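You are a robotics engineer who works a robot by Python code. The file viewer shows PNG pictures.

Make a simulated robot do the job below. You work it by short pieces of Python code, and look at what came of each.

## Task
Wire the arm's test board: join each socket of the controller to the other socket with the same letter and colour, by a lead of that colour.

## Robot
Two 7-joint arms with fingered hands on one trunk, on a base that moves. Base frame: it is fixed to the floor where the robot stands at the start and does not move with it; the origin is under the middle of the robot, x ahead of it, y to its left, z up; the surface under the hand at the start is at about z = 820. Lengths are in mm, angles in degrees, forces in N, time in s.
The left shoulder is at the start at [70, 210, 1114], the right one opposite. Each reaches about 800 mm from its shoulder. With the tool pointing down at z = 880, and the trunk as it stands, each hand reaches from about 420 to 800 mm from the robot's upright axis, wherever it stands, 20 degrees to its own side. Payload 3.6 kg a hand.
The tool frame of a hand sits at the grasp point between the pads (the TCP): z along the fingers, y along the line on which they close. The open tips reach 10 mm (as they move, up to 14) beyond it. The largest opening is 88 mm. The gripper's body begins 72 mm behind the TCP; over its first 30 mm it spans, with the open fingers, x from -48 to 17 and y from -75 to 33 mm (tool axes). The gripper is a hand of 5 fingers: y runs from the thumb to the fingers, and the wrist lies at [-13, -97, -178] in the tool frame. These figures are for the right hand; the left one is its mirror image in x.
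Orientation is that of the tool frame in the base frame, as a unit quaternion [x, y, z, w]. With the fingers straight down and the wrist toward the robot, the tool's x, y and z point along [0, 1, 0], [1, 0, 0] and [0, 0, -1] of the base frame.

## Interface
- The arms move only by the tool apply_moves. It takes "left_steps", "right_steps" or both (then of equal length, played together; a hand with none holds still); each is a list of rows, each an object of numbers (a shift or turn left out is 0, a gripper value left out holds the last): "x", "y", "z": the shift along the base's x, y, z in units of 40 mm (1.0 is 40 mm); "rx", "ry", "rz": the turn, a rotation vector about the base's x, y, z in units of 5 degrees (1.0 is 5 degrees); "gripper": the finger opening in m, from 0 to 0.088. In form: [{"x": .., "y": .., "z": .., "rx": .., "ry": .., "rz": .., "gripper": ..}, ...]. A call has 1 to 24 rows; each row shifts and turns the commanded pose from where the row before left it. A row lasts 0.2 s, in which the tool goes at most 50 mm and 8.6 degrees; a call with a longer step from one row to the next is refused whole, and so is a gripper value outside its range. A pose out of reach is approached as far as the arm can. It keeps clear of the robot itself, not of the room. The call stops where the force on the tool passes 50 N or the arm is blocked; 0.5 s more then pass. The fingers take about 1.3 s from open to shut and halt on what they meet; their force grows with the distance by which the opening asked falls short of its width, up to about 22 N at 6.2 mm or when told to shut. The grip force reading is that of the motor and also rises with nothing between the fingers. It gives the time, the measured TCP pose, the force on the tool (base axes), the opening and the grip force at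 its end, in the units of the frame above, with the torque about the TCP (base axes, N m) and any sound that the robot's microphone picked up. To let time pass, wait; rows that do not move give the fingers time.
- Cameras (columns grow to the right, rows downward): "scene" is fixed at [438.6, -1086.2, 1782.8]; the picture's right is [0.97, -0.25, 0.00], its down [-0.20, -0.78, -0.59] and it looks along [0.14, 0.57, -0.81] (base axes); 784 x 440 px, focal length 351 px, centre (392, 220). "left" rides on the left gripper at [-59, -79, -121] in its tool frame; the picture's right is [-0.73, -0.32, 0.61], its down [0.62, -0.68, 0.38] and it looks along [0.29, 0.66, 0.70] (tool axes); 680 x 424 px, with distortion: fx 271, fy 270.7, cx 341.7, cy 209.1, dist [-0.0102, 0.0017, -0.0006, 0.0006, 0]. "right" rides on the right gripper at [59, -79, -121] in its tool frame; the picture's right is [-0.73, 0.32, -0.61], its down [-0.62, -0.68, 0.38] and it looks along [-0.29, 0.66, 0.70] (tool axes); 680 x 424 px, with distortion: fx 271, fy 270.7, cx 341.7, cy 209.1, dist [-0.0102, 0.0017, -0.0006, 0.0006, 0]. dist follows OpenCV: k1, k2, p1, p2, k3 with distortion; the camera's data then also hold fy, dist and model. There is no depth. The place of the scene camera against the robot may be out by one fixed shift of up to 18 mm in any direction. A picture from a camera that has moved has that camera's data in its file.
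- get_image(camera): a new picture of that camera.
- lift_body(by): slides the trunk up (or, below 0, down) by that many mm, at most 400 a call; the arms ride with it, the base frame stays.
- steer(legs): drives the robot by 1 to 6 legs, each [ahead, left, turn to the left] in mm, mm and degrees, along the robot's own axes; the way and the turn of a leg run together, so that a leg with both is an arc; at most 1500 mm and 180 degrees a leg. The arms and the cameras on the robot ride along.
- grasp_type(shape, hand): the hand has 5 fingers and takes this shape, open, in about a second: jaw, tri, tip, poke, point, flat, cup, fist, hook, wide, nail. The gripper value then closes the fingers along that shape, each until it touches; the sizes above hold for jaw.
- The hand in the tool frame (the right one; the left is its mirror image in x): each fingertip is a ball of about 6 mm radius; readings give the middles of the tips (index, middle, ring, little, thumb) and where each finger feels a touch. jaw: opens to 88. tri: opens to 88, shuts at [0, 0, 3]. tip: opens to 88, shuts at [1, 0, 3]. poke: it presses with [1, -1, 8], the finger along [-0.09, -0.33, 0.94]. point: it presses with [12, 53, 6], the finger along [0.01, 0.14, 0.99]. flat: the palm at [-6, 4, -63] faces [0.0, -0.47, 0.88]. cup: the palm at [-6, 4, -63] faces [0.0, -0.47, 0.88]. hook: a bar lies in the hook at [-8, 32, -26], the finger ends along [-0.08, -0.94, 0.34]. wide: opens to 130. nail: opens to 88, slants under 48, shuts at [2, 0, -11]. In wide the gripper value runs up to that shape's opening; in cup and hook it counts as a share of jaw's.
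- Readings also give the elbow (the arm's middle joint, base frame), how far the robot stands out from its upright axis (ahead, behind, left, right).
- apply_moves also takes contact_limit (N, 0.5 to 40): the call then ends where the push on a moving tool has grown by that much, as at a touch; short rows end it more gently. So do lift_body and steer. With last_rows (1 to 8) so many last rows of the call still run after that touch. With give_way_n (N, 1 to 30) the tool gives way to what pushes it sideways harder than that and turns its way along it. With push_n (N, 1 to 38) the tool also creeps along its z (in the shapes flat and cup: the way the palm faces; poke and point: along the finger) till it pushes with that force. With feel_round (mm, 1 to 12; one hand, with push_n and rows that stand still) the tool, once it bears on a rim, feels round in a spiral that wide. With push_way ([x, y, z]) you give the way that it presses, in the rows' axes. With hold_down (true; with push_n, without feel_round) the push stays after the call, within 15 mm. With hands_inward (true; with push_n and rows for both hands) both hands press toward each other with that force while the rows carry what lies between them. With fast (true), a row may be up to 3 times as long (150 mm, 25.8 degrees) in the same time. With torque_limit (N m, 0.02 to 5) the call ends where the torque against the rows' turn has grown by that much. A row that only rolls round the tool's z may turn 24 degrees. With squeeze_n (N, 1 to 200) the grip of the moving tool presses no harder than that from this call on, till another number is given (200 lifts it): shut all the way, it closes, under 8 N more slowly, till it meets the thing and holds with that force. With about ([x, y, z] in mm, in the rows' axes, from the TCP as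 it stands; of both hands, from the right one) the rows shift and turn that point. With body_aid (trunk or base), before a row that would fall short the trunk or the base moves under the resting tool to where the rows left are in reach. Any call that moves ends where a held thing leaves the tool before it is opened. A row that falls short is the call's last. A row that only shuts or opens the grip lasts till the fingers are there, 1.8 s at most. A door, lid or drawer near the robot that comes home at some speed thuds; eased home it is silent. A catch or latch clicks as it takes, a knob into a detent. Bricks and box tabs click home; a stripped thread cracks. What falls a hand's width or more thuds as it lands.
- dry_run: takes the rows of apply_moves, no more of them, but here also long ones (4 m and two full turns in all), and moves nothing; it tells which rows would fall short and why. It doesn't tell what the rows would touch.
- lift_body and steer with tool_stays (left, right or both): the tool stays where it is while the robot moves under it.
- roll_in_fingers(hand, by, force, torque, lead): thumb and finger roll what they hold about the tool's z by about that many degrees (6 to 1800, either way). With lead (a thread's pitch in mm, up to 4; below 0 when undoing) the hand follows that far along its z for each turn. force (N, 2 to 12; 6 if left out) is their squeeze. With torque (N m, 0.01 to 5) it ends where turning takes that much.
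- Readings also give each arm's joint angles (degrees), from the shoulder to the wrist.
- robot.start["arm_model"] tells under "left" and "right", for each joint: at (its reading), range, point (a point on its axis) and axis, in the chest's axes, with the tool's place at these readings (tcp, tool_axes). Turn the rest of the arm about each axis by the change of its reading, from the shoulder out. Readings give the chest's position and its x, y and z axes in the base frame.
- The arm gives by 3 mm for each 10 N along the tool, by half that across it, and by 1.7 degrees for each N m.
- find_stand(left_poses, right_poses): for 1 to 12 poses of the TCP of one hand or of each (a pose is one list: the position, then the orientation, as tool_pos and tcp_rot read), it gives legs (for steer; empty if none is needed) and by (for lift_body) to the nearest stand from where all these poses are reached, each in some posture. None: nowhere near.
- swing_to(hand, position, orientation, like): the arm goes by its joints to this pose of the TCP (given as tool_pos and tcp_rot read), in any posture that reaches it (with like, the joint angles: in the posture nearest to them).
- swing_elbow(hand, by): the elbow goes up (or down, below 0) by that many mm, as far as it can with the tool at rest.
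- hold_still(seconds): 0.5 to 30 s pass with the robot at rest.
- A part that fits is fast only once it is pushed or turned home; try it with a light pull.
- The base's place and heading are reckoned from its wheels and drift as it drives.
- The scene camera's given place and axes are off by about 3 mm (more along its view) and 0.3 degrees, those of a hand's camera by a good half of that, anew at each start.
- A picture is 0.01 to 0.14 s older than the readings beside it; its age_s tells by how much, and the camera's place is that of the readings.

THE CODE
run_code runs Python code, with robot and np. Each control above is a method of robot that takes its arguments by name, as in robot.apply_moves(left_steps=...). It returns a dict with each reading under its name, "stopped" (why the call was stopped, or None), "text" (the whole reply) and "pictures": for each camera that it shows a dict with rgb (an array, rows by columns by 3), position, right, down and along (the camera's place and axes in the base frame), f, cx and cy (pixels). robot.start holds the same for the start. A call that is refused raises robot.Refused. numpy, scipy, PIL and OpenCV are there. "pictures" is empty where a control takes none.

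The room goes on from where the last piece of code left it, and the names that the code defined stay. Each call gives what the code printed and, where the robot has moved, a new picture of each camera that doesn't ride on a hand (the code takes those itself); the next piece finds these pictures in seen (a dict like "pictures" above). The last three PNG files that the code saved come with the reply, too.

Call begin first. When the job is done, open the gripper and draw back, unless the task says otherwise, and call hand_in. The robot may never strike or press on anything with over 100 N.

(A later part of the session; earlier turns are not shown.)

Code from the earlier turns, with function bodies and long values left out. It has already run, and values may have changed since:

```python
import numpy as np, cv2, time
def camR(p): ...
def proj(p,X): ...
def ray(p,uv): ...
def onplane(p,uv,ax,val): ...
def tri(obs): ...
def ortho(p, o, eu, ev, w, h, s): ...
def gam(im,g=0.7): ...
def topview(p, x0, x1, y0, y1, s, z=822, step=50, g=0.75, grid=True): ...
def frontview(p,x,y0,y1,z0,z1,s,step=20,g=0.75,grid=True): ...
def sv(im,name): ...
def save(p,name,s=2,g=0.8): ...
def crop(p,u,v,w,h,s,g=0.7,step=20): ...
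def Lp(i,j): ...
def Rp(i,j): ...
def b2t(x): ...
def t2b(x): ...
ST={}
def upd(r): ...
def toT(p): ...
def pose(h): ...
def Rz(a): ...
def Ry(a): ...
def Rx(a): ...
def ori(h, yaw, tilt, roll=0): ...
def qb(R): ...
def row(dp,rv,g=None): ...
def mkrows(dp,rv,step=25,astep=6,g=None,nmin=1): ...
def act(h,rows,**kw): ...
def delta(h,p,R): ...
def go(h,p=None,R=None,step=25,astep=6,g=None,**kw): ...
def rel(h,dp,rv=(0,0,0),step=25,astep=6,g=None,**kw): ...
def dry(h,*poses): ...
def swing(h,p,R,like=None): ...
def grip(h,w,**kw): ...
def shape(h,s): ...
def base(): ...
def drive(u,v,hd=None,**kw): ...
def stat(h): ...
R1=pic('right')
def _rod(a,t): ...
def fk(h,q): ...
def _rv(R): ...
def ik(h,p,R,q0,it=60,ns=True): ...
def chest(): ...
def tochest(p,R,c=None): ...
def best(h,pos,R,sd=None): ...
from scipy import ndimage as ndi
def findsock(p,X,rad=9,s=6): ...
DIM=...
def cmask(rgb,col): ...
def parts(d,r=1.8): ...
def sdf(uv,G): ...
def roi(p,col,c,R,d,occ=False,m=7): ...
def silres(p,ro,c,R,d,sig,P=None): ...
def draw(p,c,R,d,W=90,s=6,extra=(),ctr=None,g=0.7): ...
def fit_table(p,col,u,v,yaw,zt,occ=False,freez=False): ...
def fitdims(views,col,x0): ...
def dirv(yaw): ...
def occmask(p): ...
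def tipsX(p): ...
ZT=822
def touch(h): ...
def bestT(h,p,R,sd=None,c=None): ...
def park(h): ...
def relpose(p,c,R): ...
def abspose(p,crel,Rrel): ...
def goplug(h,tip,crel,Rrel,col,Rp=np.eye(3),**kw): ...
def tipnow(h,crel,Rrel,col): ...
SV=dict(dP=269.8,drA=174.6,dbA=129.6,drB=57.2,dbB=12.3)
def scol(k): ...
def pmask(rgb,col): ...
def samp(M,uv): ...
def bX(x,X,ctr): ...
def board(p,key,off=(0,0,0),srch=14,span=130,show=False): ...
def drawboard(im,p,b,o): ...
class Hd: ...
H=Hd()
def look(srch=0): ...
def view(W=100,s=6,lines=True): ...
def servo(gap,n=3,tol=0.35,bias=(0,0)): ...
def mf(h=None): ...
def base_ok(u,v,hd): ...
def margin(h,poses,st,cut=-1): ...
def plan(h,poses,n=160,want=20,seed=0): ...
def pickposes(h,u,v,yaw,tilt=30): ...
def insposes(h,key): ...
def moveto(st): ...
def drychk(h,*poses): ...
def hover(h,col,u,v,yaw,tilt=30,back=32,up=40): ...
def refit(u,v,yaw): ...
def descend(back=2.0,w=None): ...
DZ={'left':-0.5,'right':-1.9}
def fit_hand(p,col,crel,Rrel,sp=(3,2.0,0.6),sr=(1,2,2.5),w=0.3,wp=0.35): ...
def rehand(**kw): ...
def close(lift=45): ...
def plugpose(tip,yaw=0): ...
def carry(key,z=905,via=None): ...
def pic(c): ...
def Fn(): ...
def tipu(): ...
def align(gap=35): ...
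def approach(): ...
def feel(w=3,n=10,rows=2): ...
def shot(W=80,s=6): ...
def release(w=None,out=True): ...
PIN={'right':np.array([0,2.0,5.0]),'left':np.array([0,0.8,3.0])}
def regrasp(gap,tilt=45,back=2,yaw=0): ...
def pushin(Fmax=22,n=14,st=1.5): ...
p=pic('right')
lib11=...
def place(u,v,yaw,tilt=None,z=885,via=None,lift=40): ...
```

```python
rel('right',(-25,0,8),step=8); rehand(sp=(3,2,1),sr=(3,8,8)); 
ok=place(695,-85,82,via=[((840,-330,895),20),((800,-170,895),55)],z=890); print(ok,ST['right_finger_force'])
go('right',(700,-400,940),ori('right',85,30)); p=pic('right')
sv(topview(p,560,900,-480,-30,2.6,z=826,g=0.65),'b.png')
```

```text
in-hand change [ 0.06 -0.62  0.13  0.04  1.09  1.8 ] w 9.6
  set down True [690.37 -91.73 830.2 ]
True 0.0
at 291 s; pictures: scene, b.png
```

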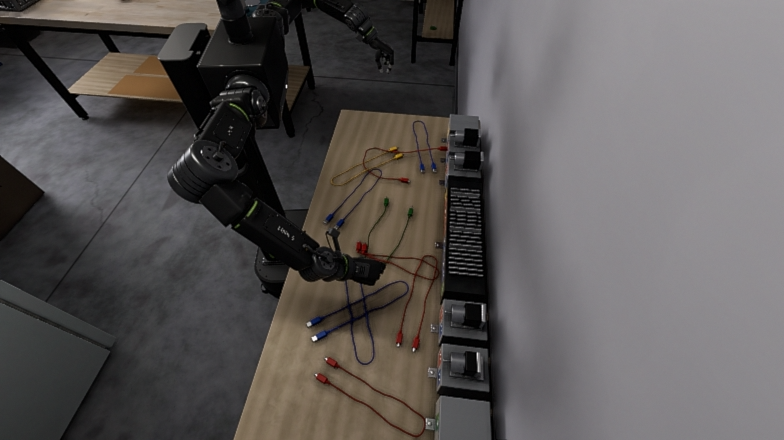

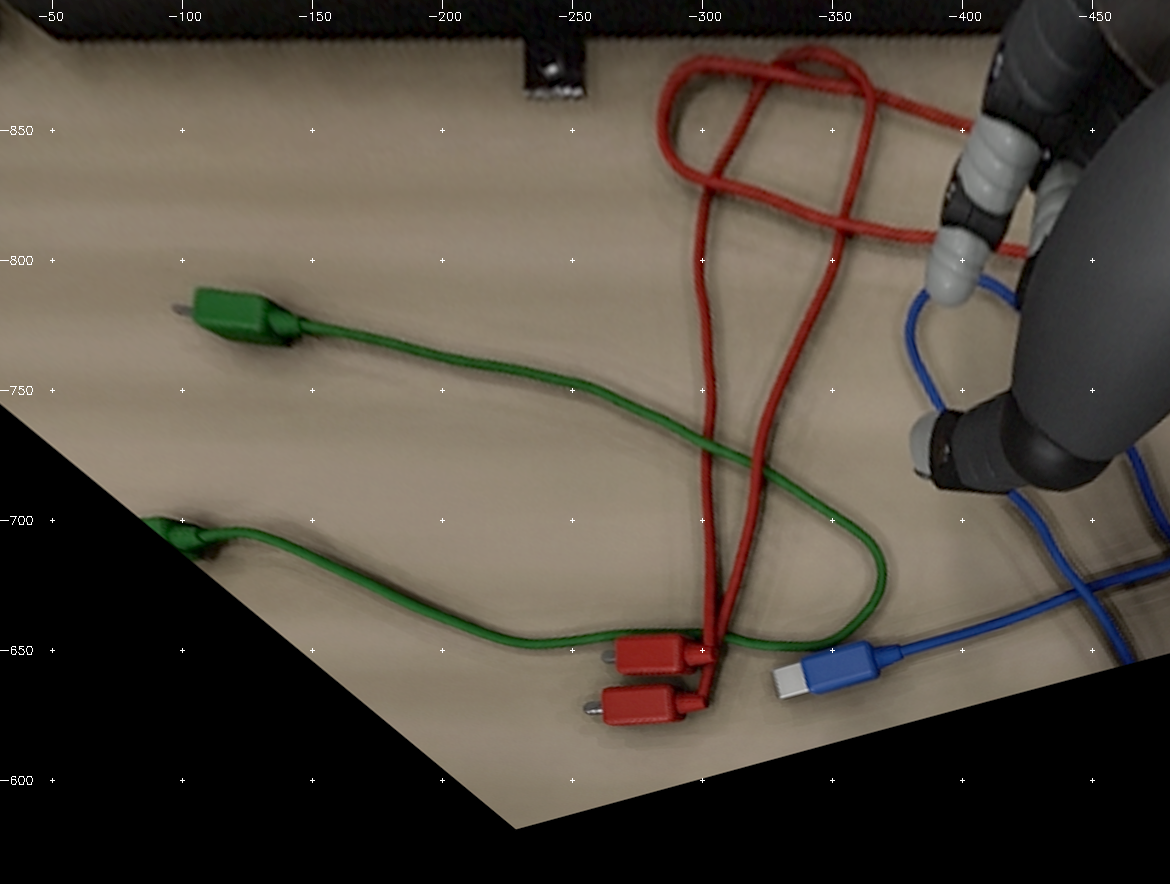

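```python
lib12=r'''
TL=38
def pickposes(h,u,v,yaw,tilt=None):
    R=ori(h,yaw,tilt or TL); c=np.array([u,v,830.]); return [(c-30*dirv(yaw)+[0,0,40],R),(c,R)]
def insposes(h,key):
    R=ori(h,0,TL-2); return [(np.array([825,SV[key],880.]),R),(np.array([885,SV[key],862.]),R)]
def close(lift=45):
    h=H.h; d=DIM[H.col]; p=H.p
    grip(h,0); t=ST.get(h+'_touch'); f1=ST[h+'_finger_force']
    if f1<18:
        r=upd(robot.apply_moves(**{h+'_steps':mkrows((0,0,-6),(0,0,0),1.0)},contact_limit=4))
    print('  shut: w',ST[h+'_gripper_width'],'ff',f1,ST[h+'_finger_force'],t)
    c=H.c2.copy(); c[2]=H.zt+DZ[h]+d['H']/2
    crel,Rrel=relpose(p,c,Rz(H.yaw)); crel[1]=PIN[h][1]
    rel(h,(0,0,lift),step=8)
    H.crel,H.Rrel=crel,Rrel; H.crel0,H.Rrel0=crel,Rrel
    rehand(sr=(1,4,3)); print('  crel',H.crel,'ff',ST[h+'_finger_force']); H.pheld=H.p
'''
open('lib12.py','w').write(lib12); exec(lib12)
park('right')
t0=time.time()
for h,ps in [('left',pickposes('left',785,-550,-95)+insposes('left','crD')),('left',pickposes('left',832,-558,-95)+insposes('left','drD')),('left',insposes('left','crD')),('left',pickposes('left',785,-550,-95))]:
    st,m,qs=plan(h,ps,n=300,want=16); print(h,st,m,None if qs is None else np.round(qs),time.time()-t0)
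```

```text
off right [-0.35  2.56  3.61] [-0.06  0.16 -0.05]
left [ 203.59 -691.64  -12.51] 16.575075200382955 [[ 55.  70. -84.  94.  93. -14.  32.]
 [ 52.  64. -86.  90.  76. -10.  47.]
 [ 43.  75. -68.  86.  24. -64. 151.]
 [ 47.  62. -65.  65.  23. -59. 142.]] 7.275218486785889
left [223.71  52.66  10.2 ] -1 None 9.398104667663574
left [ 182.17 -705.08   -9.88] 18.688801777463198 [[ 47.  67. -67.  77.  24. -62. 144.]
 [ 53.  53. -66.  52.  24. -55. 134.]] 11.948541402816772
left [ 277.78 -296.83   -1.64] 16.181722303118484 [[ 55.   1. -83.  75.  21. -45.  99.]
 [ 53.  -7. -86.  62.  17. -38. 101.]] 15.98468279838562
at 294 s; pictures: scene
```

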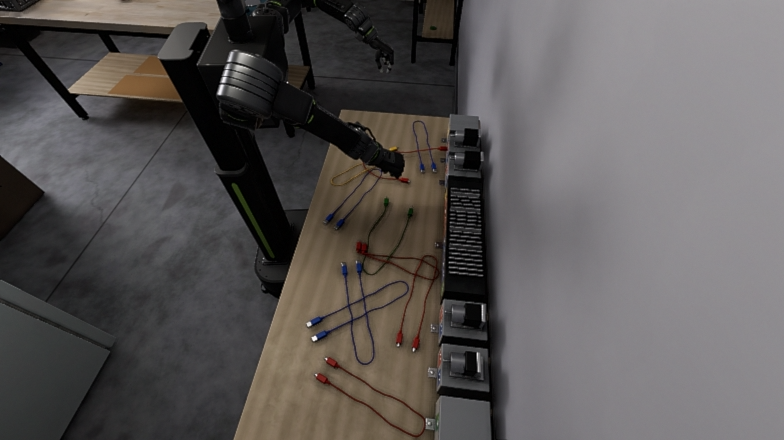

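```python
drive(60,-250,0); print(base())
tp=(470,-750,1000); R=ori('right',10,10)
if drychk('right',(tp,R)):
    go('right',tp,R); stat('right'); p=pic('right'); save(p,'a.png',1.6,g=0.6); W1=p
tp=(330,-800,1000); R=ori('right',-25,0)
if drychk('right',(tp,R)):
    go('right',tp,R); stat('right'); p=pic('right'); save(p,'b.png',1.6,g=0.6); W2=p
```

```text
(np.float64(62.50745564710551), np.float64(-246.3788708240322), np.float64(-0.20000000000000284))
right p [ 470.49 -750.26  999.9 ] yaw 10.0 tilt 10.3 F [-1.02  0.14 -0.5 ] w 25.5 ff 0.1 q [-17.7, 130.3, -19.7, 120.5, 60.5, -50.1, 141.1] elb [ 215.36 -696.97 1387.6 ]
right p [ 329.12 -800.07  999.2 ] yaw -24.8 tilt -0.1 F [ 0.49  0.41 -0.6 ] w 25.5 ff 0.1 q [-6.0, 132.3, -37.8, 122.2, 82.0, -61.6, 144.1] elb [ 172.52 -696.47 1405.9 ]
at 302 s; pictures: scene, a.png, b.png
```

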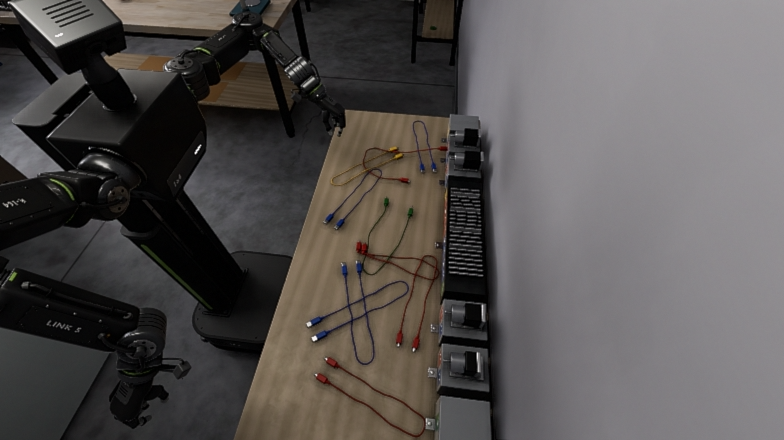

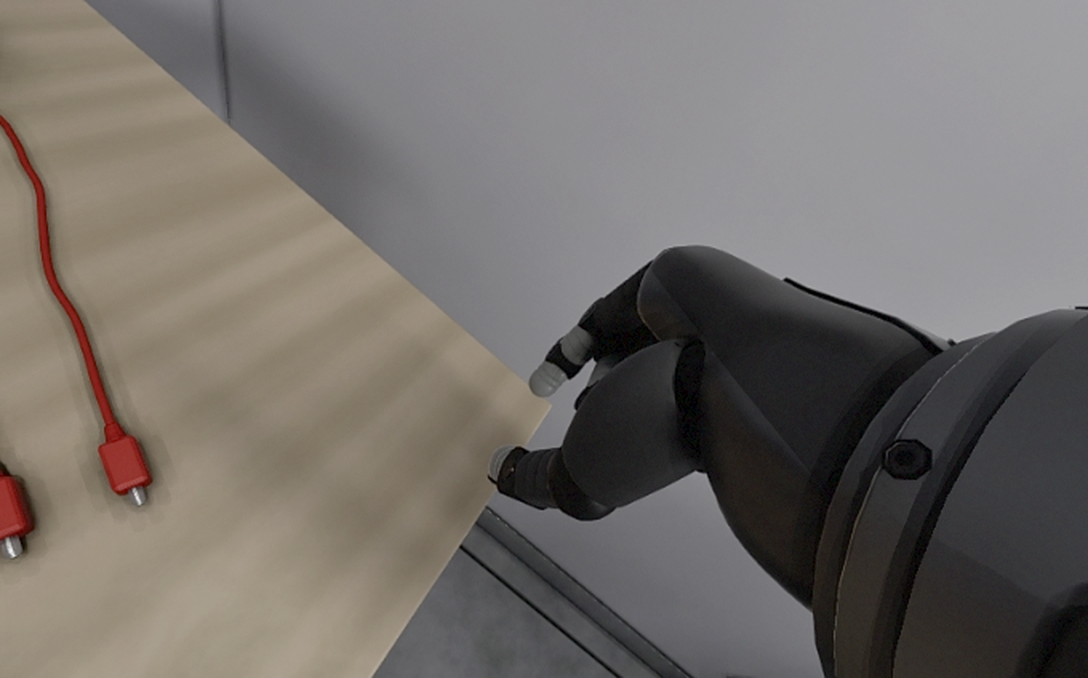

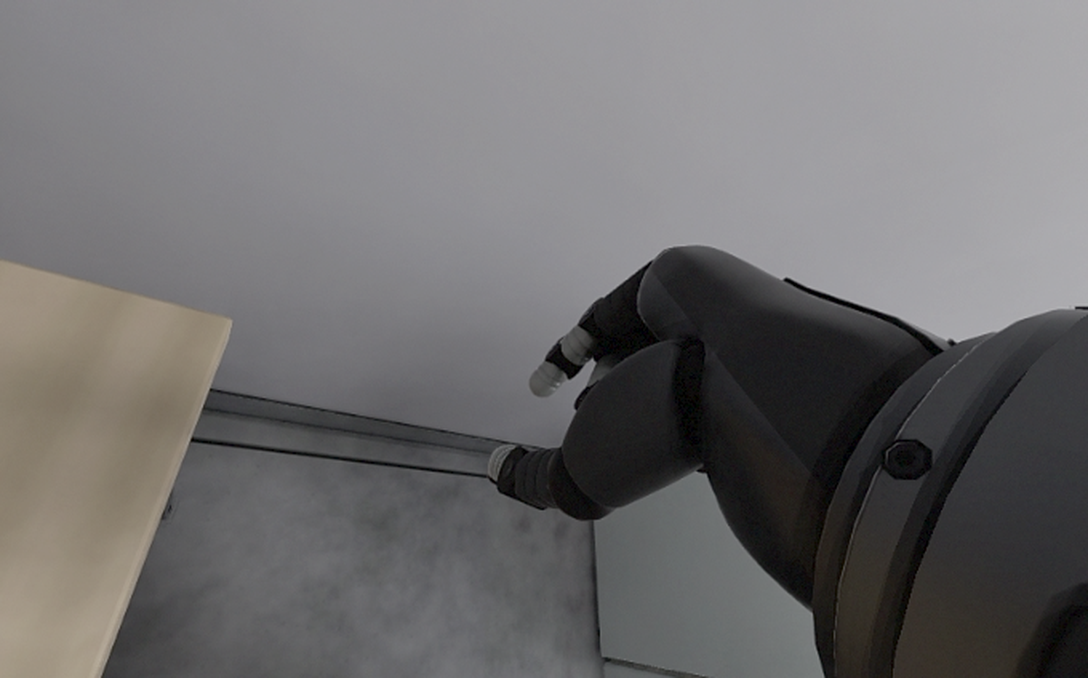

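```python
k=1.6
print('skirting foot',onplane(W2,[(205/k,408/k),(480/k,452/k)],2,0),onplane(W1,[(478/k,523/k),(660/k,672/k)],2,0))
print('cabinet foot',onplane(W2,[(594/k,530/k),(600/k,650/k)],2,0))
print('table corner',onplane(W2,[(232/k,320/k)],2,822),onplane(W1,[(552/k,405/k)],2,822))
print('foot?',onplane(W2,[(168/k,510/k)],2,20))
print('corner',onplane(W1,[(222/k,60/k)],0,1010))
s=pic('scene'); print('cabinet in scene',onplane(s,[(112,347),(62,437)],2,0))
sv(crop(R1,330,395,160,60,7,g=0.45)[0],'a.png')
```

```text
skirting foot [[  453.74 -1051.4      0.  ]
 [ -202.68 -1048.61     0.  ]] [[  260.65 -1050.62     0.  ]
 [ -363.82 -1054.02     0.  ]]
cabinet foot [[-635.17 -855.8     0.  ]
 [-632.1  -537.5     0.  ]]
table corner [ 428.35 -889.13  822.  ] [ 431.02 -887.03  822.  ]
foot? [ 451.84 -850.25   20.  ]
corner [ 1010.   -1045.33   702.84]
cabinet in scene [[-640.88 -512.64    0.  ]
 [-630.37 -896.01   -0.  ]]
at 302 s; pictures: a.png
```

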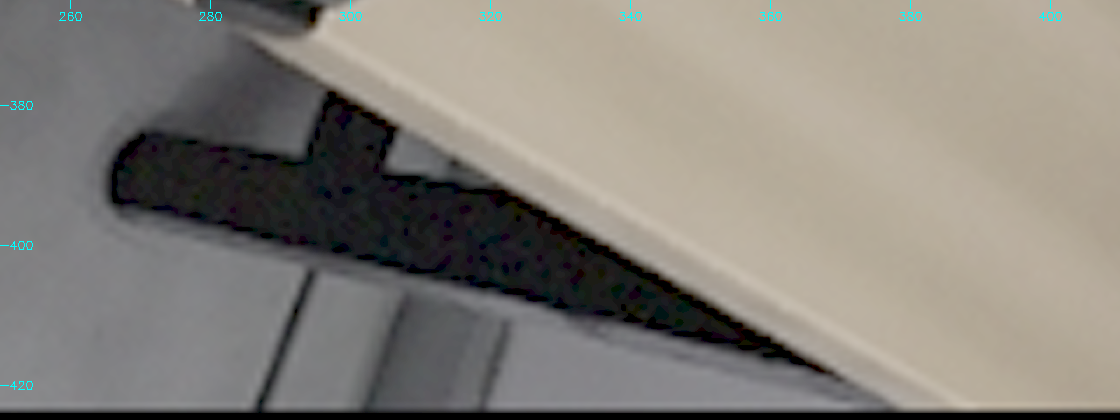

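```python
lib13=r'''
def base_ok(u,v,hd):
    if u>300: return False
    pts=np.array([[a,b,0] for a in(-167,0,145) for b in(-130,0,130)])@Rz(hd).T+[u,v,0]
    for(v0,v1) in((335,410),(-880,-820)):
        d=np.hypot(np.maximum(448-pts[:,0],0),np.maximum(np.maximum(v0-pts[:,1],pts[:,1]-v1),0))
        if d.min()<100+25: return False
    if pts[:,1].min()-100<-1010: return False
    return u>-100 and v<650
def shoulder_v(st): return st[1]+(Rz(st[2])@np.array([68,-210,0]))[1]
_margin=margin if '_margin' not in globals() else _margin
def margin(h,poses,st,cut=-1):
    if shoulder_v(st)<(-630 if h=='right' else -910): return -1,None
    if h=='left' and st[1]+(Rz(st[2])@np.array([480,-150,0]))[1]<-940: return -1,None
    return _margin(h,poses,st,cut)
'''
open('lib13.py','w').write(lib13); exec(lib13)
for q_ in([15,5,0,115,0,0,0],[15,5,-20,115,0,0,0],[15,5,20,115,0,0,0]):
    pp,RR,P,A=fk('right',q_); print(q_,pp,P[3],P[5],RR[:,2])
t0=time.time()
def tell(name,h,ps):
    st,m,qs=plan(h,ps,n=260,want=15); print(name,h,np.round(st),'m %.0f'%m)
for k in('crD','cbA','cbB','cbC'): tell(k,'left',insposes('left',k))
for k in('drB','crB','crC','crD','dS'): tell(k,'right',insposes('right',k))
for tl in(38,20):
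    tell('R4 %d'%tl,'right',pickposes('right',600,-673,160,tl)); tell('R4 %d'%tl,'left',pickposes('left',600,-673,160,tl))
    tell('B4 %d'%tl,'left',pickposes('left',573,-567,-148,tl))
print(time.time()-t0)
```

```text
[15, 5, 0, 115, 0, 0, 0] [ 589.53 -209.73  -16.68] [ 175.39 -236.07 -286.97] [ 416.92 -227.34 -121.85] [ 1.   -0.02  0.06]
[15, 5, -20, 115, 0, 0, 0] [560.17 -40.34 -40.18] [ 173.93 -226.14 -288.27] [ 401.49 -123.32 -135.58] [0.95 0.32 0.01]
[15, 5, 20, 115, 0, 0, 0] [ 560.7  -380.64   -8.78] [ 173.47 -245.99 -286.58] [ 396.79 -331.39 -117.74] [ 0.93 -0.35  0.07]
crD left [ 189. -691.   -8.] m 15
cbA left [ 171. -682.   -4.] m 10
cbB left [ 124. -667.  -12.] m 8
cbC left [  63. -246.   -0.] m -1
drB right [208. 638.  34.] m 15
crB right [163. 297.  16.] m 15
crC right [163. 259.  16.] m 15
crD right [163. 221.  16.] m 15
dS right [ 221. -213.    2.] m 17
R4 38 right [ 209. -445.   20.] m 17
R4 38 left [ 293. -477.  -15.] m 16
B4 38 left [  97. -374.    0.] m 15
R4 20 right [ 141. -415.    1.] m 15
R4 20 left [ 243. -529.   -1.] m 18
B4 20 left [  99. -339.   -3.] m 18
32.70506167411804
at 302 s; pictures: none, as the robot has not moved
```

```python
def P1(h,u,v,yaw,tl): return [(np.array([u,v,845.]),ori(h,yaw,tl))]
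tell('L -35','left',P1('left',832,-558,-95,30)+P1('left',790,-480,-35,30))
tell('L -25','left',P1('left',832,-558,-95,30)+P1('left',790,-430,-25,30))
tell('R -30','right',pickposes('right',790,-480,-30,35))
tell('R -15','right',pickposes('right',780,-590,-15,35))
tell('Rrev','right',P1('right',832,-558,85,0)+P1('right',760,-590,165,0))
tell('Rrev-15','right',P1('right',832,-558,85,-15)+P1('right',760,-590,170,-15))
QT=[12,5,-15,118,0,0,0]
def tuck():
    pp,RR,P,A=fk('right',QT); cp,cR=chest(); swing('right',cp+cR@pp,cR@RR,QT); stat('right'); print(ST['stands out'])
go('right',(420,-600,1080),ori('right',60,20)); tuck()
```

```text
L -35 left [ 163. -686.    4.] m 15
L -25 left [ 118. -679.   -7.] m 13
R -30 right [287. 107.  37.] m 17
R -15 right [207.  19.   0.] m 17
Rrev right [ 156. -298.    0.] m 15
Rrev-15 right [ 148. -272.   -0.] m 27
  ! right hand out of reach, approached as far as the arm can: row 10 (row 10: joint 4 at its end (1 is at the shoulder); short by 9.0 mm and 3.0 degrees)
  off right [31.54 76.07 28.7 ] [ 2.42 -7.84 31.09]
Traceback (most recent call last):
  File "code48", line 12, in <module>
    go('right',(420,-600,1080),ori('right',60,20)); tuck()
                                                    ~~~~^^
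  File "code48", line 11, in tuck
    pp,RR,P,A=fk('right',QT); cp,cR=chest(); swing('right',cp+cR@pp,cR@RR,QT); stat('right'); print(ST['stands out'])
                                             ~~~~~^^^^^^^^^^^^^^^^^^^^^^^^^^^
Refused: it found no way there; nothing moved
at 305 s; pictures: scene
```

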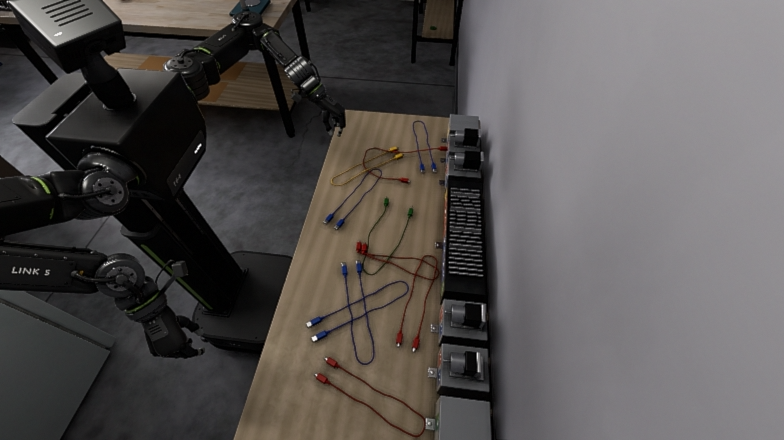

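```python
stat('right')
go('right',(560,-680,1060),ori('right',60,15)); stat('right')
def swingq(h,q_):
    pp,RR,P,A=fk(h,q_); cp,cR=chest(); swing(h,cp+cR@pp,cR@RR,q_); stat(h); print(ST['stands out'])
for q_ in ([50,45,-50,100,40,-20,20],QT):
    print(fk('right',q_)[0])
    try: swingq('right',q_)
    except robot.Refused as e: print('refused',e); break
```

```text
right p [ 388.46 -676.07 1051.3 ] yaw 27.8 tilt 12.8 F [-0.22  0.02  0.4 ] w 25.5 ff 0.2 q [21.2, 133.4, -43.3, 144.0, 58.5, -46.1, 122.3] elb [  78.34 -693.21 1405.5 ]
  off right [-0.23  2.97  1.6 ] [-0.29 -0.11 -0.31]
right p [ 560.23 -682.97 1058.4 ] yaw 60.2 tilt 15.2 F [ 0.57 -0.1  -0.5 ] w 25.5 ff 0.0 q [-10.3, 119.5, -10.0, 110.6, 79.1, -29.2, 74.3] elb [ 183.45 -724.62 1358.2 ]
[ 644.64 -117.65 -131.04]
right p [ 708.63 -366.08 1086.1 ] yaw 124.4 tilt -3.9 F [ 0.59 -0.41 -0.2 ] w 25.5 ff 0.0 q [50.6, 45.6, -51.0, 100.5, 38.8, -19.6, 21.8] elb [ 320.21 -661.14 1088.6 ]
[668.0, 267.0, 578.0, 492.0]
[557.05 -81.53 -37.18]
right p [ 622.17 -328.54 1179.1 ] yaw 103.5 tilt -8.0 F [-0.15  0.37 -0.3 ] w 25.5 ff 0.1 q [73.3, 46.7, -96.9, 118.3, -66.7, -70.6, 112.1] elb [ 350.2  -661.74 1145.1 ]
[575.0, 267.0, 578.0, 478.0]
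at 313 s; pictures: scene
```

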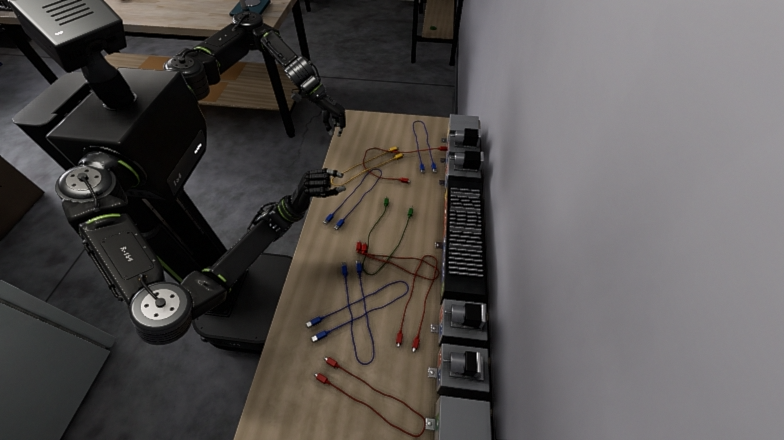

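```python
r=upd(robot.swing_elbow(hand='right',by=-260)); print(r['stopped']); stat('right'); print(ST['stands out'])
```

```text
None
right p [ 622.47 -328.74 1178.7 ] yaw 104.0 tilt -8.1 F [ 0.33 -0.3  -1.  ] w 25.5 ff 0.1 q [12.8, 6.9, -16.4, 118.2, -76.7, -1.8, 78.0] elb [ 223.92 -487.51  925.4 ]
[575.0, 267.0, 579.0, 296.0]
at 315 s; pictures: scene
```

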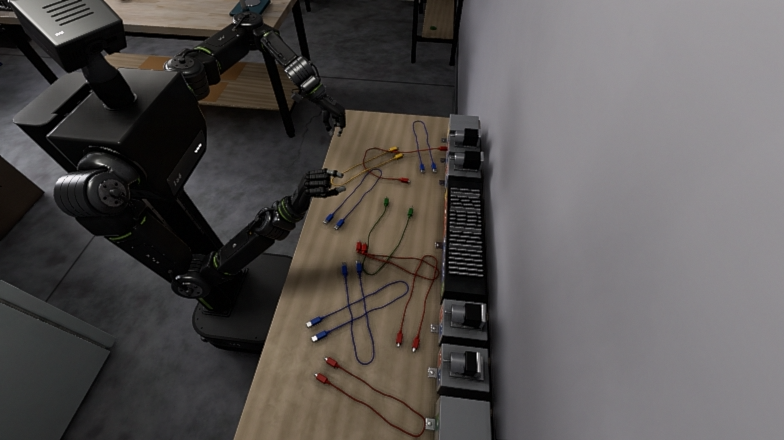

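```python
st=(190,-675,-10); print(base_ok(*st),margin('left',pickposes('left',785,-555,-95)+insposes('left','crD'),st)[0])
moveto(st); print(ST['stands out']); stat('left'); stat('right')
if hover('left','red',790,-556,-95,tilt=TL):
    print(board(H.p,'drC')['x']); sv(H.im,'a.png'); save(H.p,'b.png',1.5)
```

```text
True 9.675497220543178
  base [ 189.1 -668.9  -10. ]
[574.0, 267.0, 579.0, 296.0]
left p [ 680.57 -490.71 1025.1 ] yaw -100.1 tilt 15.2 F [-0.09  1.04 -0.8 ] w 9.2 ff 0.0 q [78.9, 83.0, -82.9, 130.1, 64.8, -53.8, 59.7] elb [ 411.51 -191.67 1207.2 ]
right p [ 727.89 -843.03 1180.3 ] yaw 94.1 tilt -8.1 F [-0.28 -0.65  0.9 ] w 25.5 ff 0.2 q [12.8, 6.9, -16.5, 118.2, -76.8, -1.9, 78.0] elb [ 310.25 -932.27  924.5 ]
  off left [-1.98  2.28 -0.7 ] [-0.13 -0.02 -0.04]
  plug [ 787.16 -550.22  828.9 ] yaw -92.7 e 0.11
left p [ 791.55 -521.75  869.7 ] yaw -94.9 tilt 37.9 F [ 0.28  0.65 -1.1 ] w 26.1 ff 0.0 q [61.2, 61.6, -89.8, 89.1, 86.9, -14.1, 39.3] elb [ 486.73 -245.21 1134.9 ]
[-2.09  2.29 -1.37  0.3   0.16  0.13 -0.03]
at 323 s; pictures: scene, a.png, b.png
```

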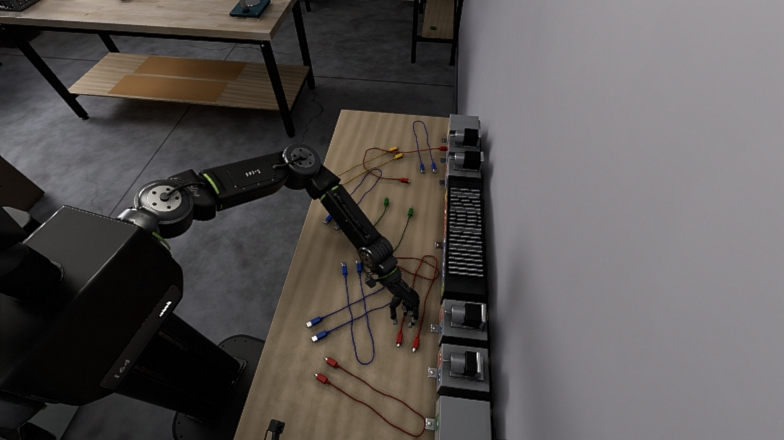

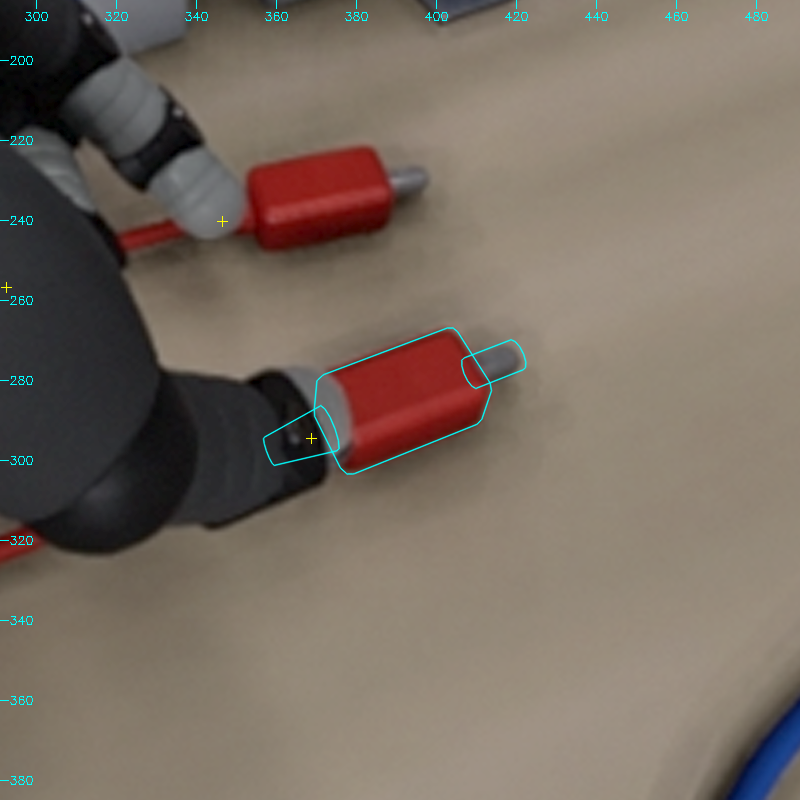

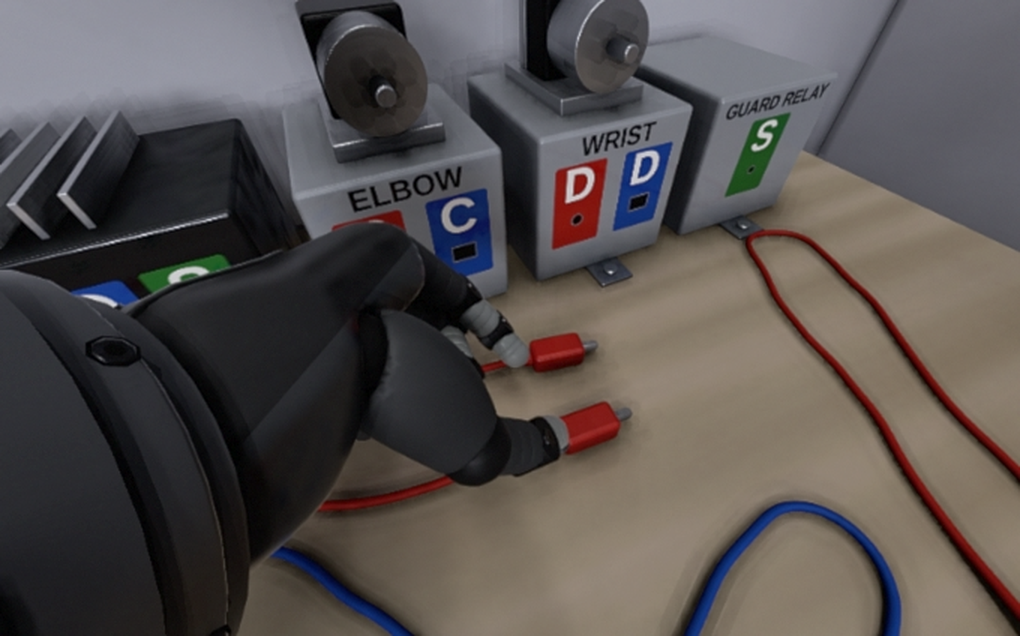

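```python
if descend():
    close(); i1=H.im2; i2=H.im3
    if carry('crD',z=900,via=[((805,-520,900),-70),((825,-420,900),-35),((835,-310,900),-10)]):
        rehand(sp=(3,2,0.6),sr=(3,12,8)); look(); sv(np.hstack([i1,i2,H.im3]),'a.png'); save(H.p,'b.png',1.3)
else: sv(H.im2,'a.png')
```

```text
down: touch True tips z 826.4 827.9 plug-pinch [-0.2   1.21  0.55] dyaw -2.3 e 0.09
  shut: w 8.3 ff 13.7 18.7 [[-1.4, 7.1, 3.6], None, None, None, [-1.6, -8.0, 3.7]]
  in-hand change [-0.36  3.05  0.24 -0.04  0.87 -1.11] w 9.5
  crel [0.21 3.85 3.92] ff 10.2
left p [ 825.45 -222.66  875.8 ] yaw 1.0 tilt 39.2 F [ 0.11 -0.82 -0.4 ] w 9.3 ff 9.6 q [33.8, 63.8, -52.2, 84.2, 14.0, -70.0, 149.1] elb [ 437.72 -230.05 1098.5 ]
  look: tip-socket [-41.41  -1.09   9.91] ang [ 0.38 -0.8  -0.08] S [ 892.01 -218.75  861.87] n 187 rms 0.17
  in-hand change [ 2.08  2.07  0.03  0.55  3.39 -1.2 ] w 9.3
  look: tip-socket [-39.37   0.51   8.58] ang [ 0.92  2.6  -1.26] S [ 892.01 -218.75  861.87] n 187 rms 0.18
at 352 s; pictures: scene, a.png, b.png
```

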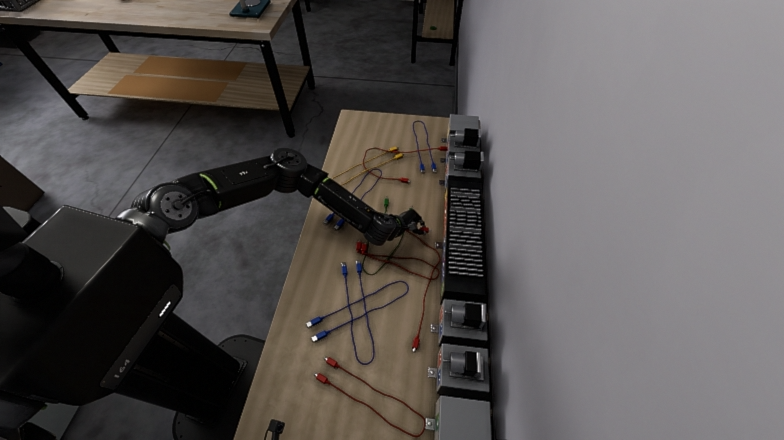

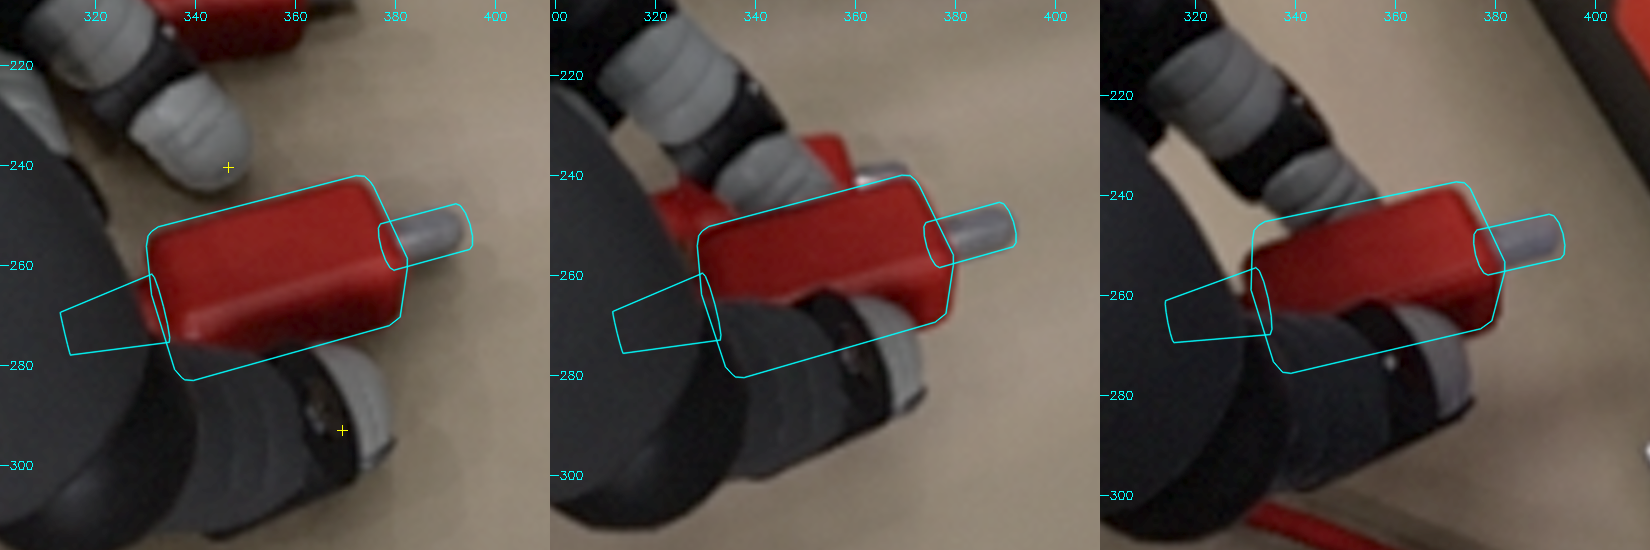

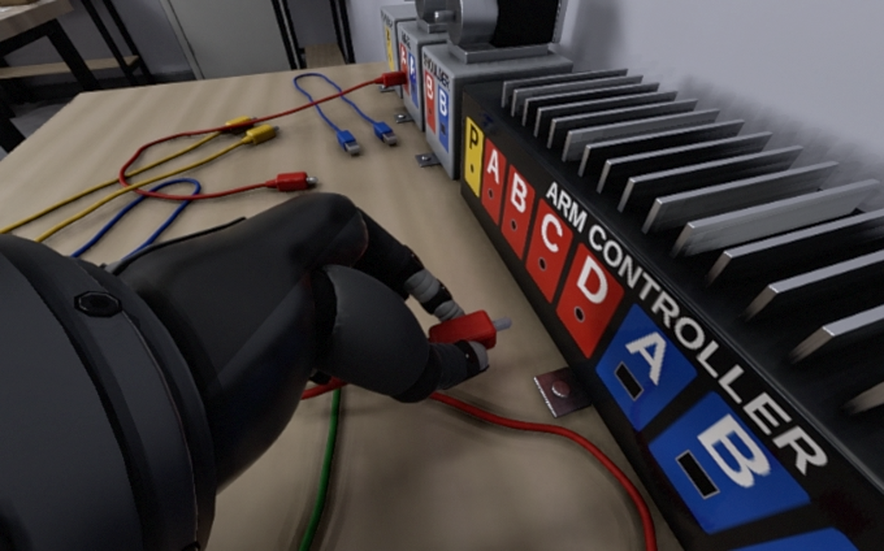

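```python
lib14=r'''
_cm_old=cmask if '_cm_old' not in globals() else _cm_old
_cc={}
def cmask(rgb,col):
    k=(id(rgb),col)
    if k in _cc and _cc[k][0] is rgb: return _cc[k][1]
    a=ndi.gaussian_filter(rgb.astype(float),(0.4,0.4,0)); R,G,B=a[...,0],a[...,1],a[...,2]
    d={'red':R-1.15*G,'blue':B-0.5*(R+G)*1.02,'green':G-0.5*(R+B)*1.03,'yellow':G*0.85-B}[col]
    ref=np.maximum(ndi.maximum_filter(d,5)*0.95,{'red':9,'blue':8,'green':6,'yellow':10}[col])
    M=np.clip((d/ref-0.12)/0.76,0,1)
    M=np.where(ndi.binary_erosion(_cm_old(a,col)>0.8,iterations=2),1,M)
    if len(_cc)>6: _cc.clear()
    _cc[k]=(rgb,M); return M
_om_old=occmask if '_om_old' not in globals() else _om_old
def occmask(p):
    o=_om_old(p); J,I=np.mgrid[0:424,0:680]
    if p['cam']=='right': I=683-I
    keep=(J>256)|(I<328)
    return o*keep
'''
open('lib14.py','w').write(lib14); exec(lib14)
(cr,Rr),x=fit_hand(H.pheld,'red',H.crel0,H.Rrel0,sr=(1,4,3)); print(x); i1=draw(H.pheld,*abspose(H.pheld,cr,Rr),DIM['red'],80,7)
H.crel,H.Rrel=H.crel0,H.Rrel0
rehand(sp=(3,2,0.6),sr=(5,12,8)); i2=draw(H.p,*abspose(H.p,H.crel,H.Rrel),DIM['red'],80,7)
M=cmask(H.p['rgb'],'red'); mm=dict(H.p,rgb=(np.dstack([M,occmask(H.p)*0.5,M*0])*255).astype(np.uint8)); i3=draw(mm,*abspose(H.p,H.crel,H.Rrel),DIM['red'],80,7)
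sv(np.hstack([i1,i2,i3]),'a.png'); look()
```

```text
[-0.45  2.72  0.19 -0.03  0.22 -0.5 ]
  in-hand change [ 1.26  4.08  0.08  2.88 -5.49 -3.86] w 9.3
  look: tip-socket [-39.97  -1.21  12.3 ] ang [ 3.38 -7.11 -2.85] S [ 892.01 -218.75  861.86] n 187 rms 0.17
at 352 s; pictures: a.png
```

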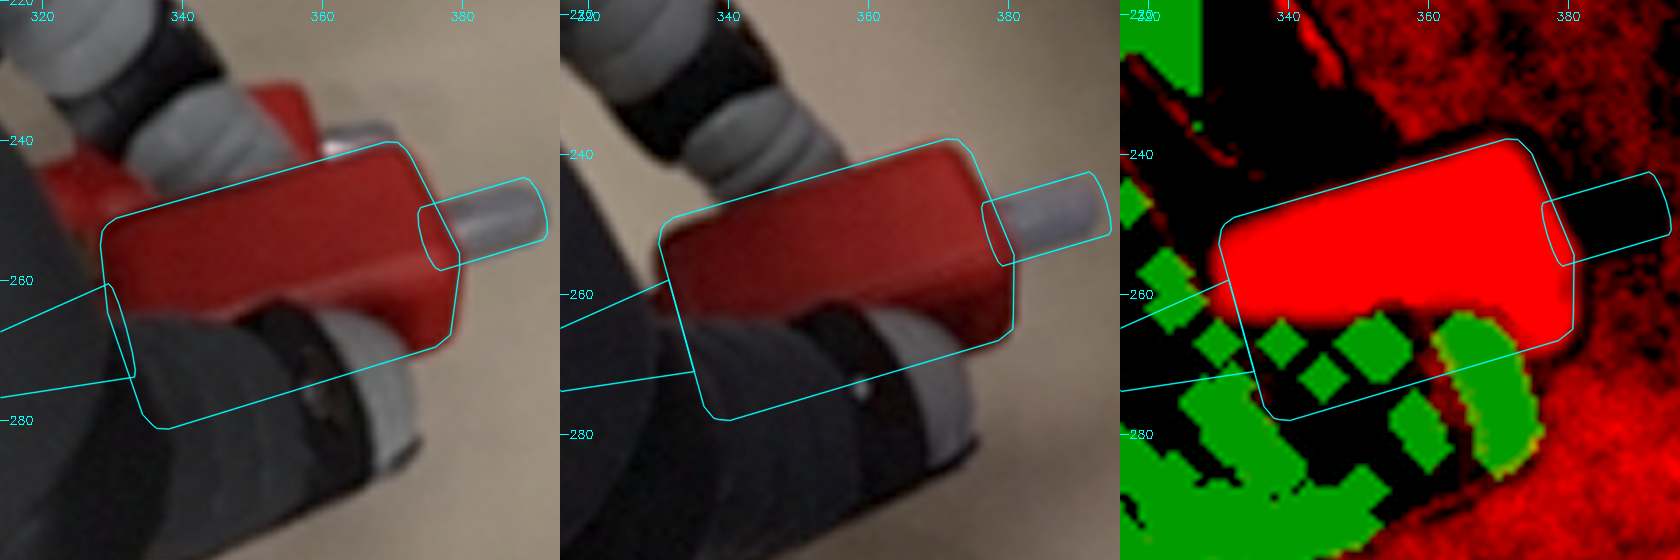

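```python
lib15=r'''
def cmask(rgb,col):
    k=(id(rgb),col)
    if k in _cc and _cc[k][0] is rgb: return _cc[k][1]
    a=ndi.gaussian_filter(rgb.astype(float),(0.4,0.4,0)); R,G,B=a[...,0],a[...,1],a[...,2]
    d={'red':R-1.18*G,'blue':B-0.5*(R+G)*1.08,'green':G-0.5*(R+B)*1.03,'yellow':G*0.82-B}[col]
    ref=np.maximum(ndi.maximum_filter(d,5)*0.95,{'red':9,'blue':8,'green':6,'yellow':10}[col])
    old=_cm_old(ndi.gaussian_filter(a,(0.5,0.5,0)),col)
    M=np.clip((d/ref-0.12)/0.76,0,1)*ndi.binary_dilation(old>0.6,iterations=2)
    M=np.where(ndi.binary_erosion(old>0.8,iterations=2),1,M)
    if len(_cc)>6: _cc.clear()
    _cc[k]=(rgb,M); return M
def occmask(p,col=None):
    col=col or H.col
    a=ndi.gaussian_filter(p['rgb'].astype(float)+3,(0.8,0.8,0)); t=(a[...,0]-a[...,2])/a.sum(2)
    J,I=np.mgrid[0:424,0:680]
    if p['cam']=='right': I=683-I
    zone=((J>256)&(I<381)&(J<330))|(I<330)
    o=zone&(t<0.04)&(cmask(p['rgb'],col)<0.3)
    o=ndi.binary_closing(ndi.binary_opening(o,iterations=2),iterations=3)
    return ndi.binary_dilation(o,iterations=3).astype(float)
'''
open('lib15.py','w').write(lib15); exec(lib15); _cc.clear()
(cr,Rr),x=fit_hand(H.pheld,'red',H.crel0,H.Rrel0,sr=(1,4,3)); print(x); i1=draw(H.pheld,*abspose(H.pheld,cr,Rr),DIM['red'],80,7)
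H.crel,H.Rrel=H.crel0,H.Rrel0
rehand(sp=(3,2,0.6),sr=(5,12,8)); i2=draw(H.p,*abspose(H.p,H.crel,H.Rrel),DIM['red'],80,7)
M=cmask(H.p['rgb'],'red'); mm=dict(H.p,rgb=(np.dstack([M,occmask(H.p)*0.5,M*0])*255).astype(np.uint8)); i3=draw(mm,*abspose(H.p,H.crel,H.Rrel),DIM['red'],80,7)
sv(np.hstack([i1,i2,i3]),'a.png'); look(); print(H.crel)
```

```text
[-0.46  2.7   0.19 -0.03  0.26 -0.49]
  in-hand change [ 0.74  3.13  0.22 -0.76 -2.51  0.55] w 9.3
  look: tip-socket [-40.36  -0.32  11.29] ang [-0.31 -4.21  1.56] S [ 892.01 -218.75  861.86] n 187 rms 0.17
[-0.64  3.93  4.61]
at 352 s; pictures: a.png
```

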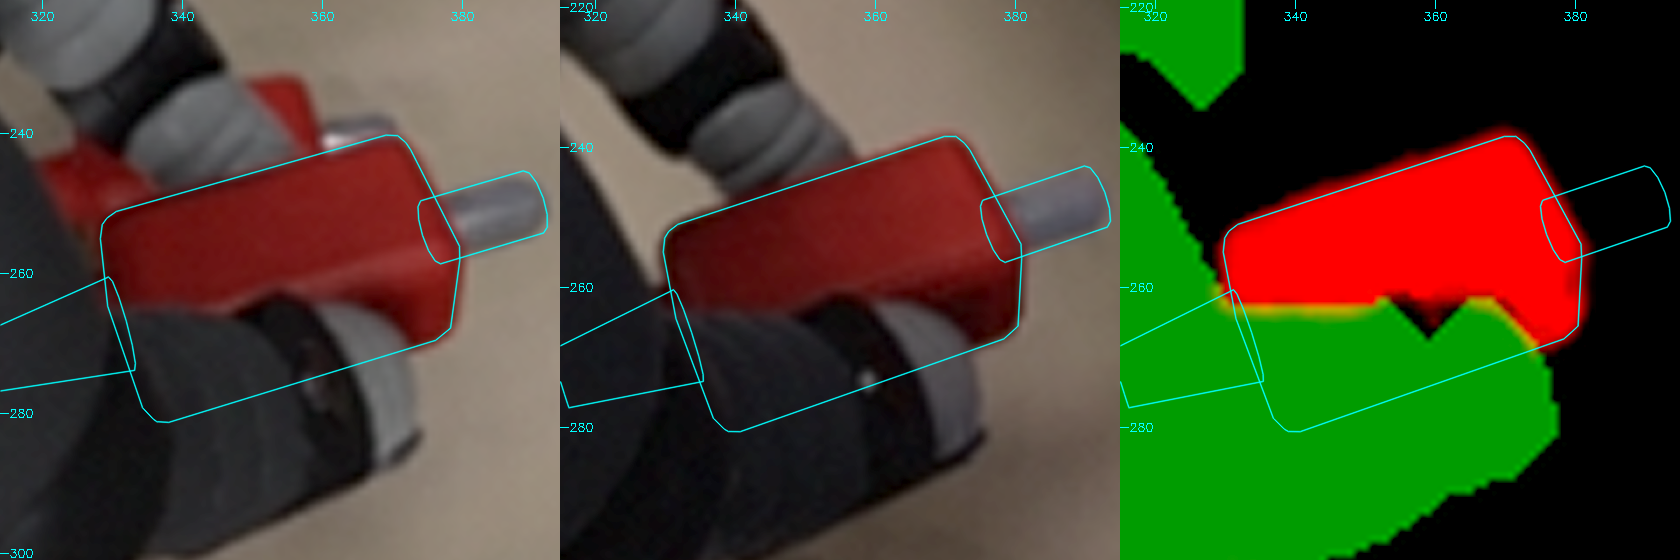

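```python
def insert(w=3,Fmax=22):
    if not align(30): return
    H.ia=H.im3
    if np.abs(H.aerr[1:]).max()>3: align(30); H.ia=H.im3
    approach(); i1=shot(); feel(w,10); i2=shot(); H.ims=[i1,i2]
    dep=(tipu()-H.S)[0]
    if H.snap or dep>4.8:
        s=pushin(Fmax,16); H.ims.append(shot())
        if s: release(); H.ims.append(cv2.resize(H.im4,(480,480)))
    ims=H.ims+[H.ims[0]*0]*(4-len(H.ims)); sv(np.vstack([np.hstack(ims[:2]),np.hstack(ims[2:])]),'a.png')
insert()
```

```text
in-hand change [-0.21  0.2   0.01 -0.11  3.12  0.65] w 9.3
  look: tip-socket [-30.17  -0.46  -1.15] ang [-0.07  2.28  0.3 ] S [ 891.8  -218.92  862.3 ] n 176 rms 0.18
  approach: S [array([ 891.8 , -218.92,  862.3 ]), array([ 891.55, -218.98,  861.53])] to go [15.81  0.65 -0.41]
  touch True tip-S [ 0.06 -0.87 -0.19] F [-1.97  0.89 -0.21] ff 15.4 None
  feel: 3.6s stopped in row 2 (left hand): it sank and bears again, or is held from two sides; the commanded pose is now the measured one went [array([4.83, 2.21, 1.1 ])] tip-S [7.16 1.21 2.64] F [-4.21  1.41  0.09] ff 22.3 None
   push [7.4 1.5 2.7] F [-5.7  0.2  0.3] idx/thb u 2.5 0.7 ff 21.9 
   push [5.5 2.1 3. ] F [-8.1 -0.5 -0.3] idx/thb u 2.5 0.7 ff 22.3 
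   push [6.4 3.  1.1] F [-11.1   0.4   0.2] idx/thb u 1.7 1.1 ff 21.5 
   push [7.6 3.7 2.7] F [-13.6   0.3  -0.9] idx/thb u 1.9 0.8 ff 22.0 
   push [9.3 2.8 2.8] F [-13.    1.9   1.4] idx/thb u 1.8 -3.2 ff 22.2 
   push [9.8 2.9 2.7] F [-14.    2.7   0.8] idx/thb u 1.8 -4.2 ff 22.5 
   push [12.2  3.4  3.1] F [-14.7   0.8   1.5] idx/thb u 1.5 -4.7 ff 22.3 
   push [13.4  4.1  2.7] F [-15.2   1.2   0.4] idx/thb u 1.5 -5.3 ff 21.9
at 366 s; pictures: scene, a.png
```

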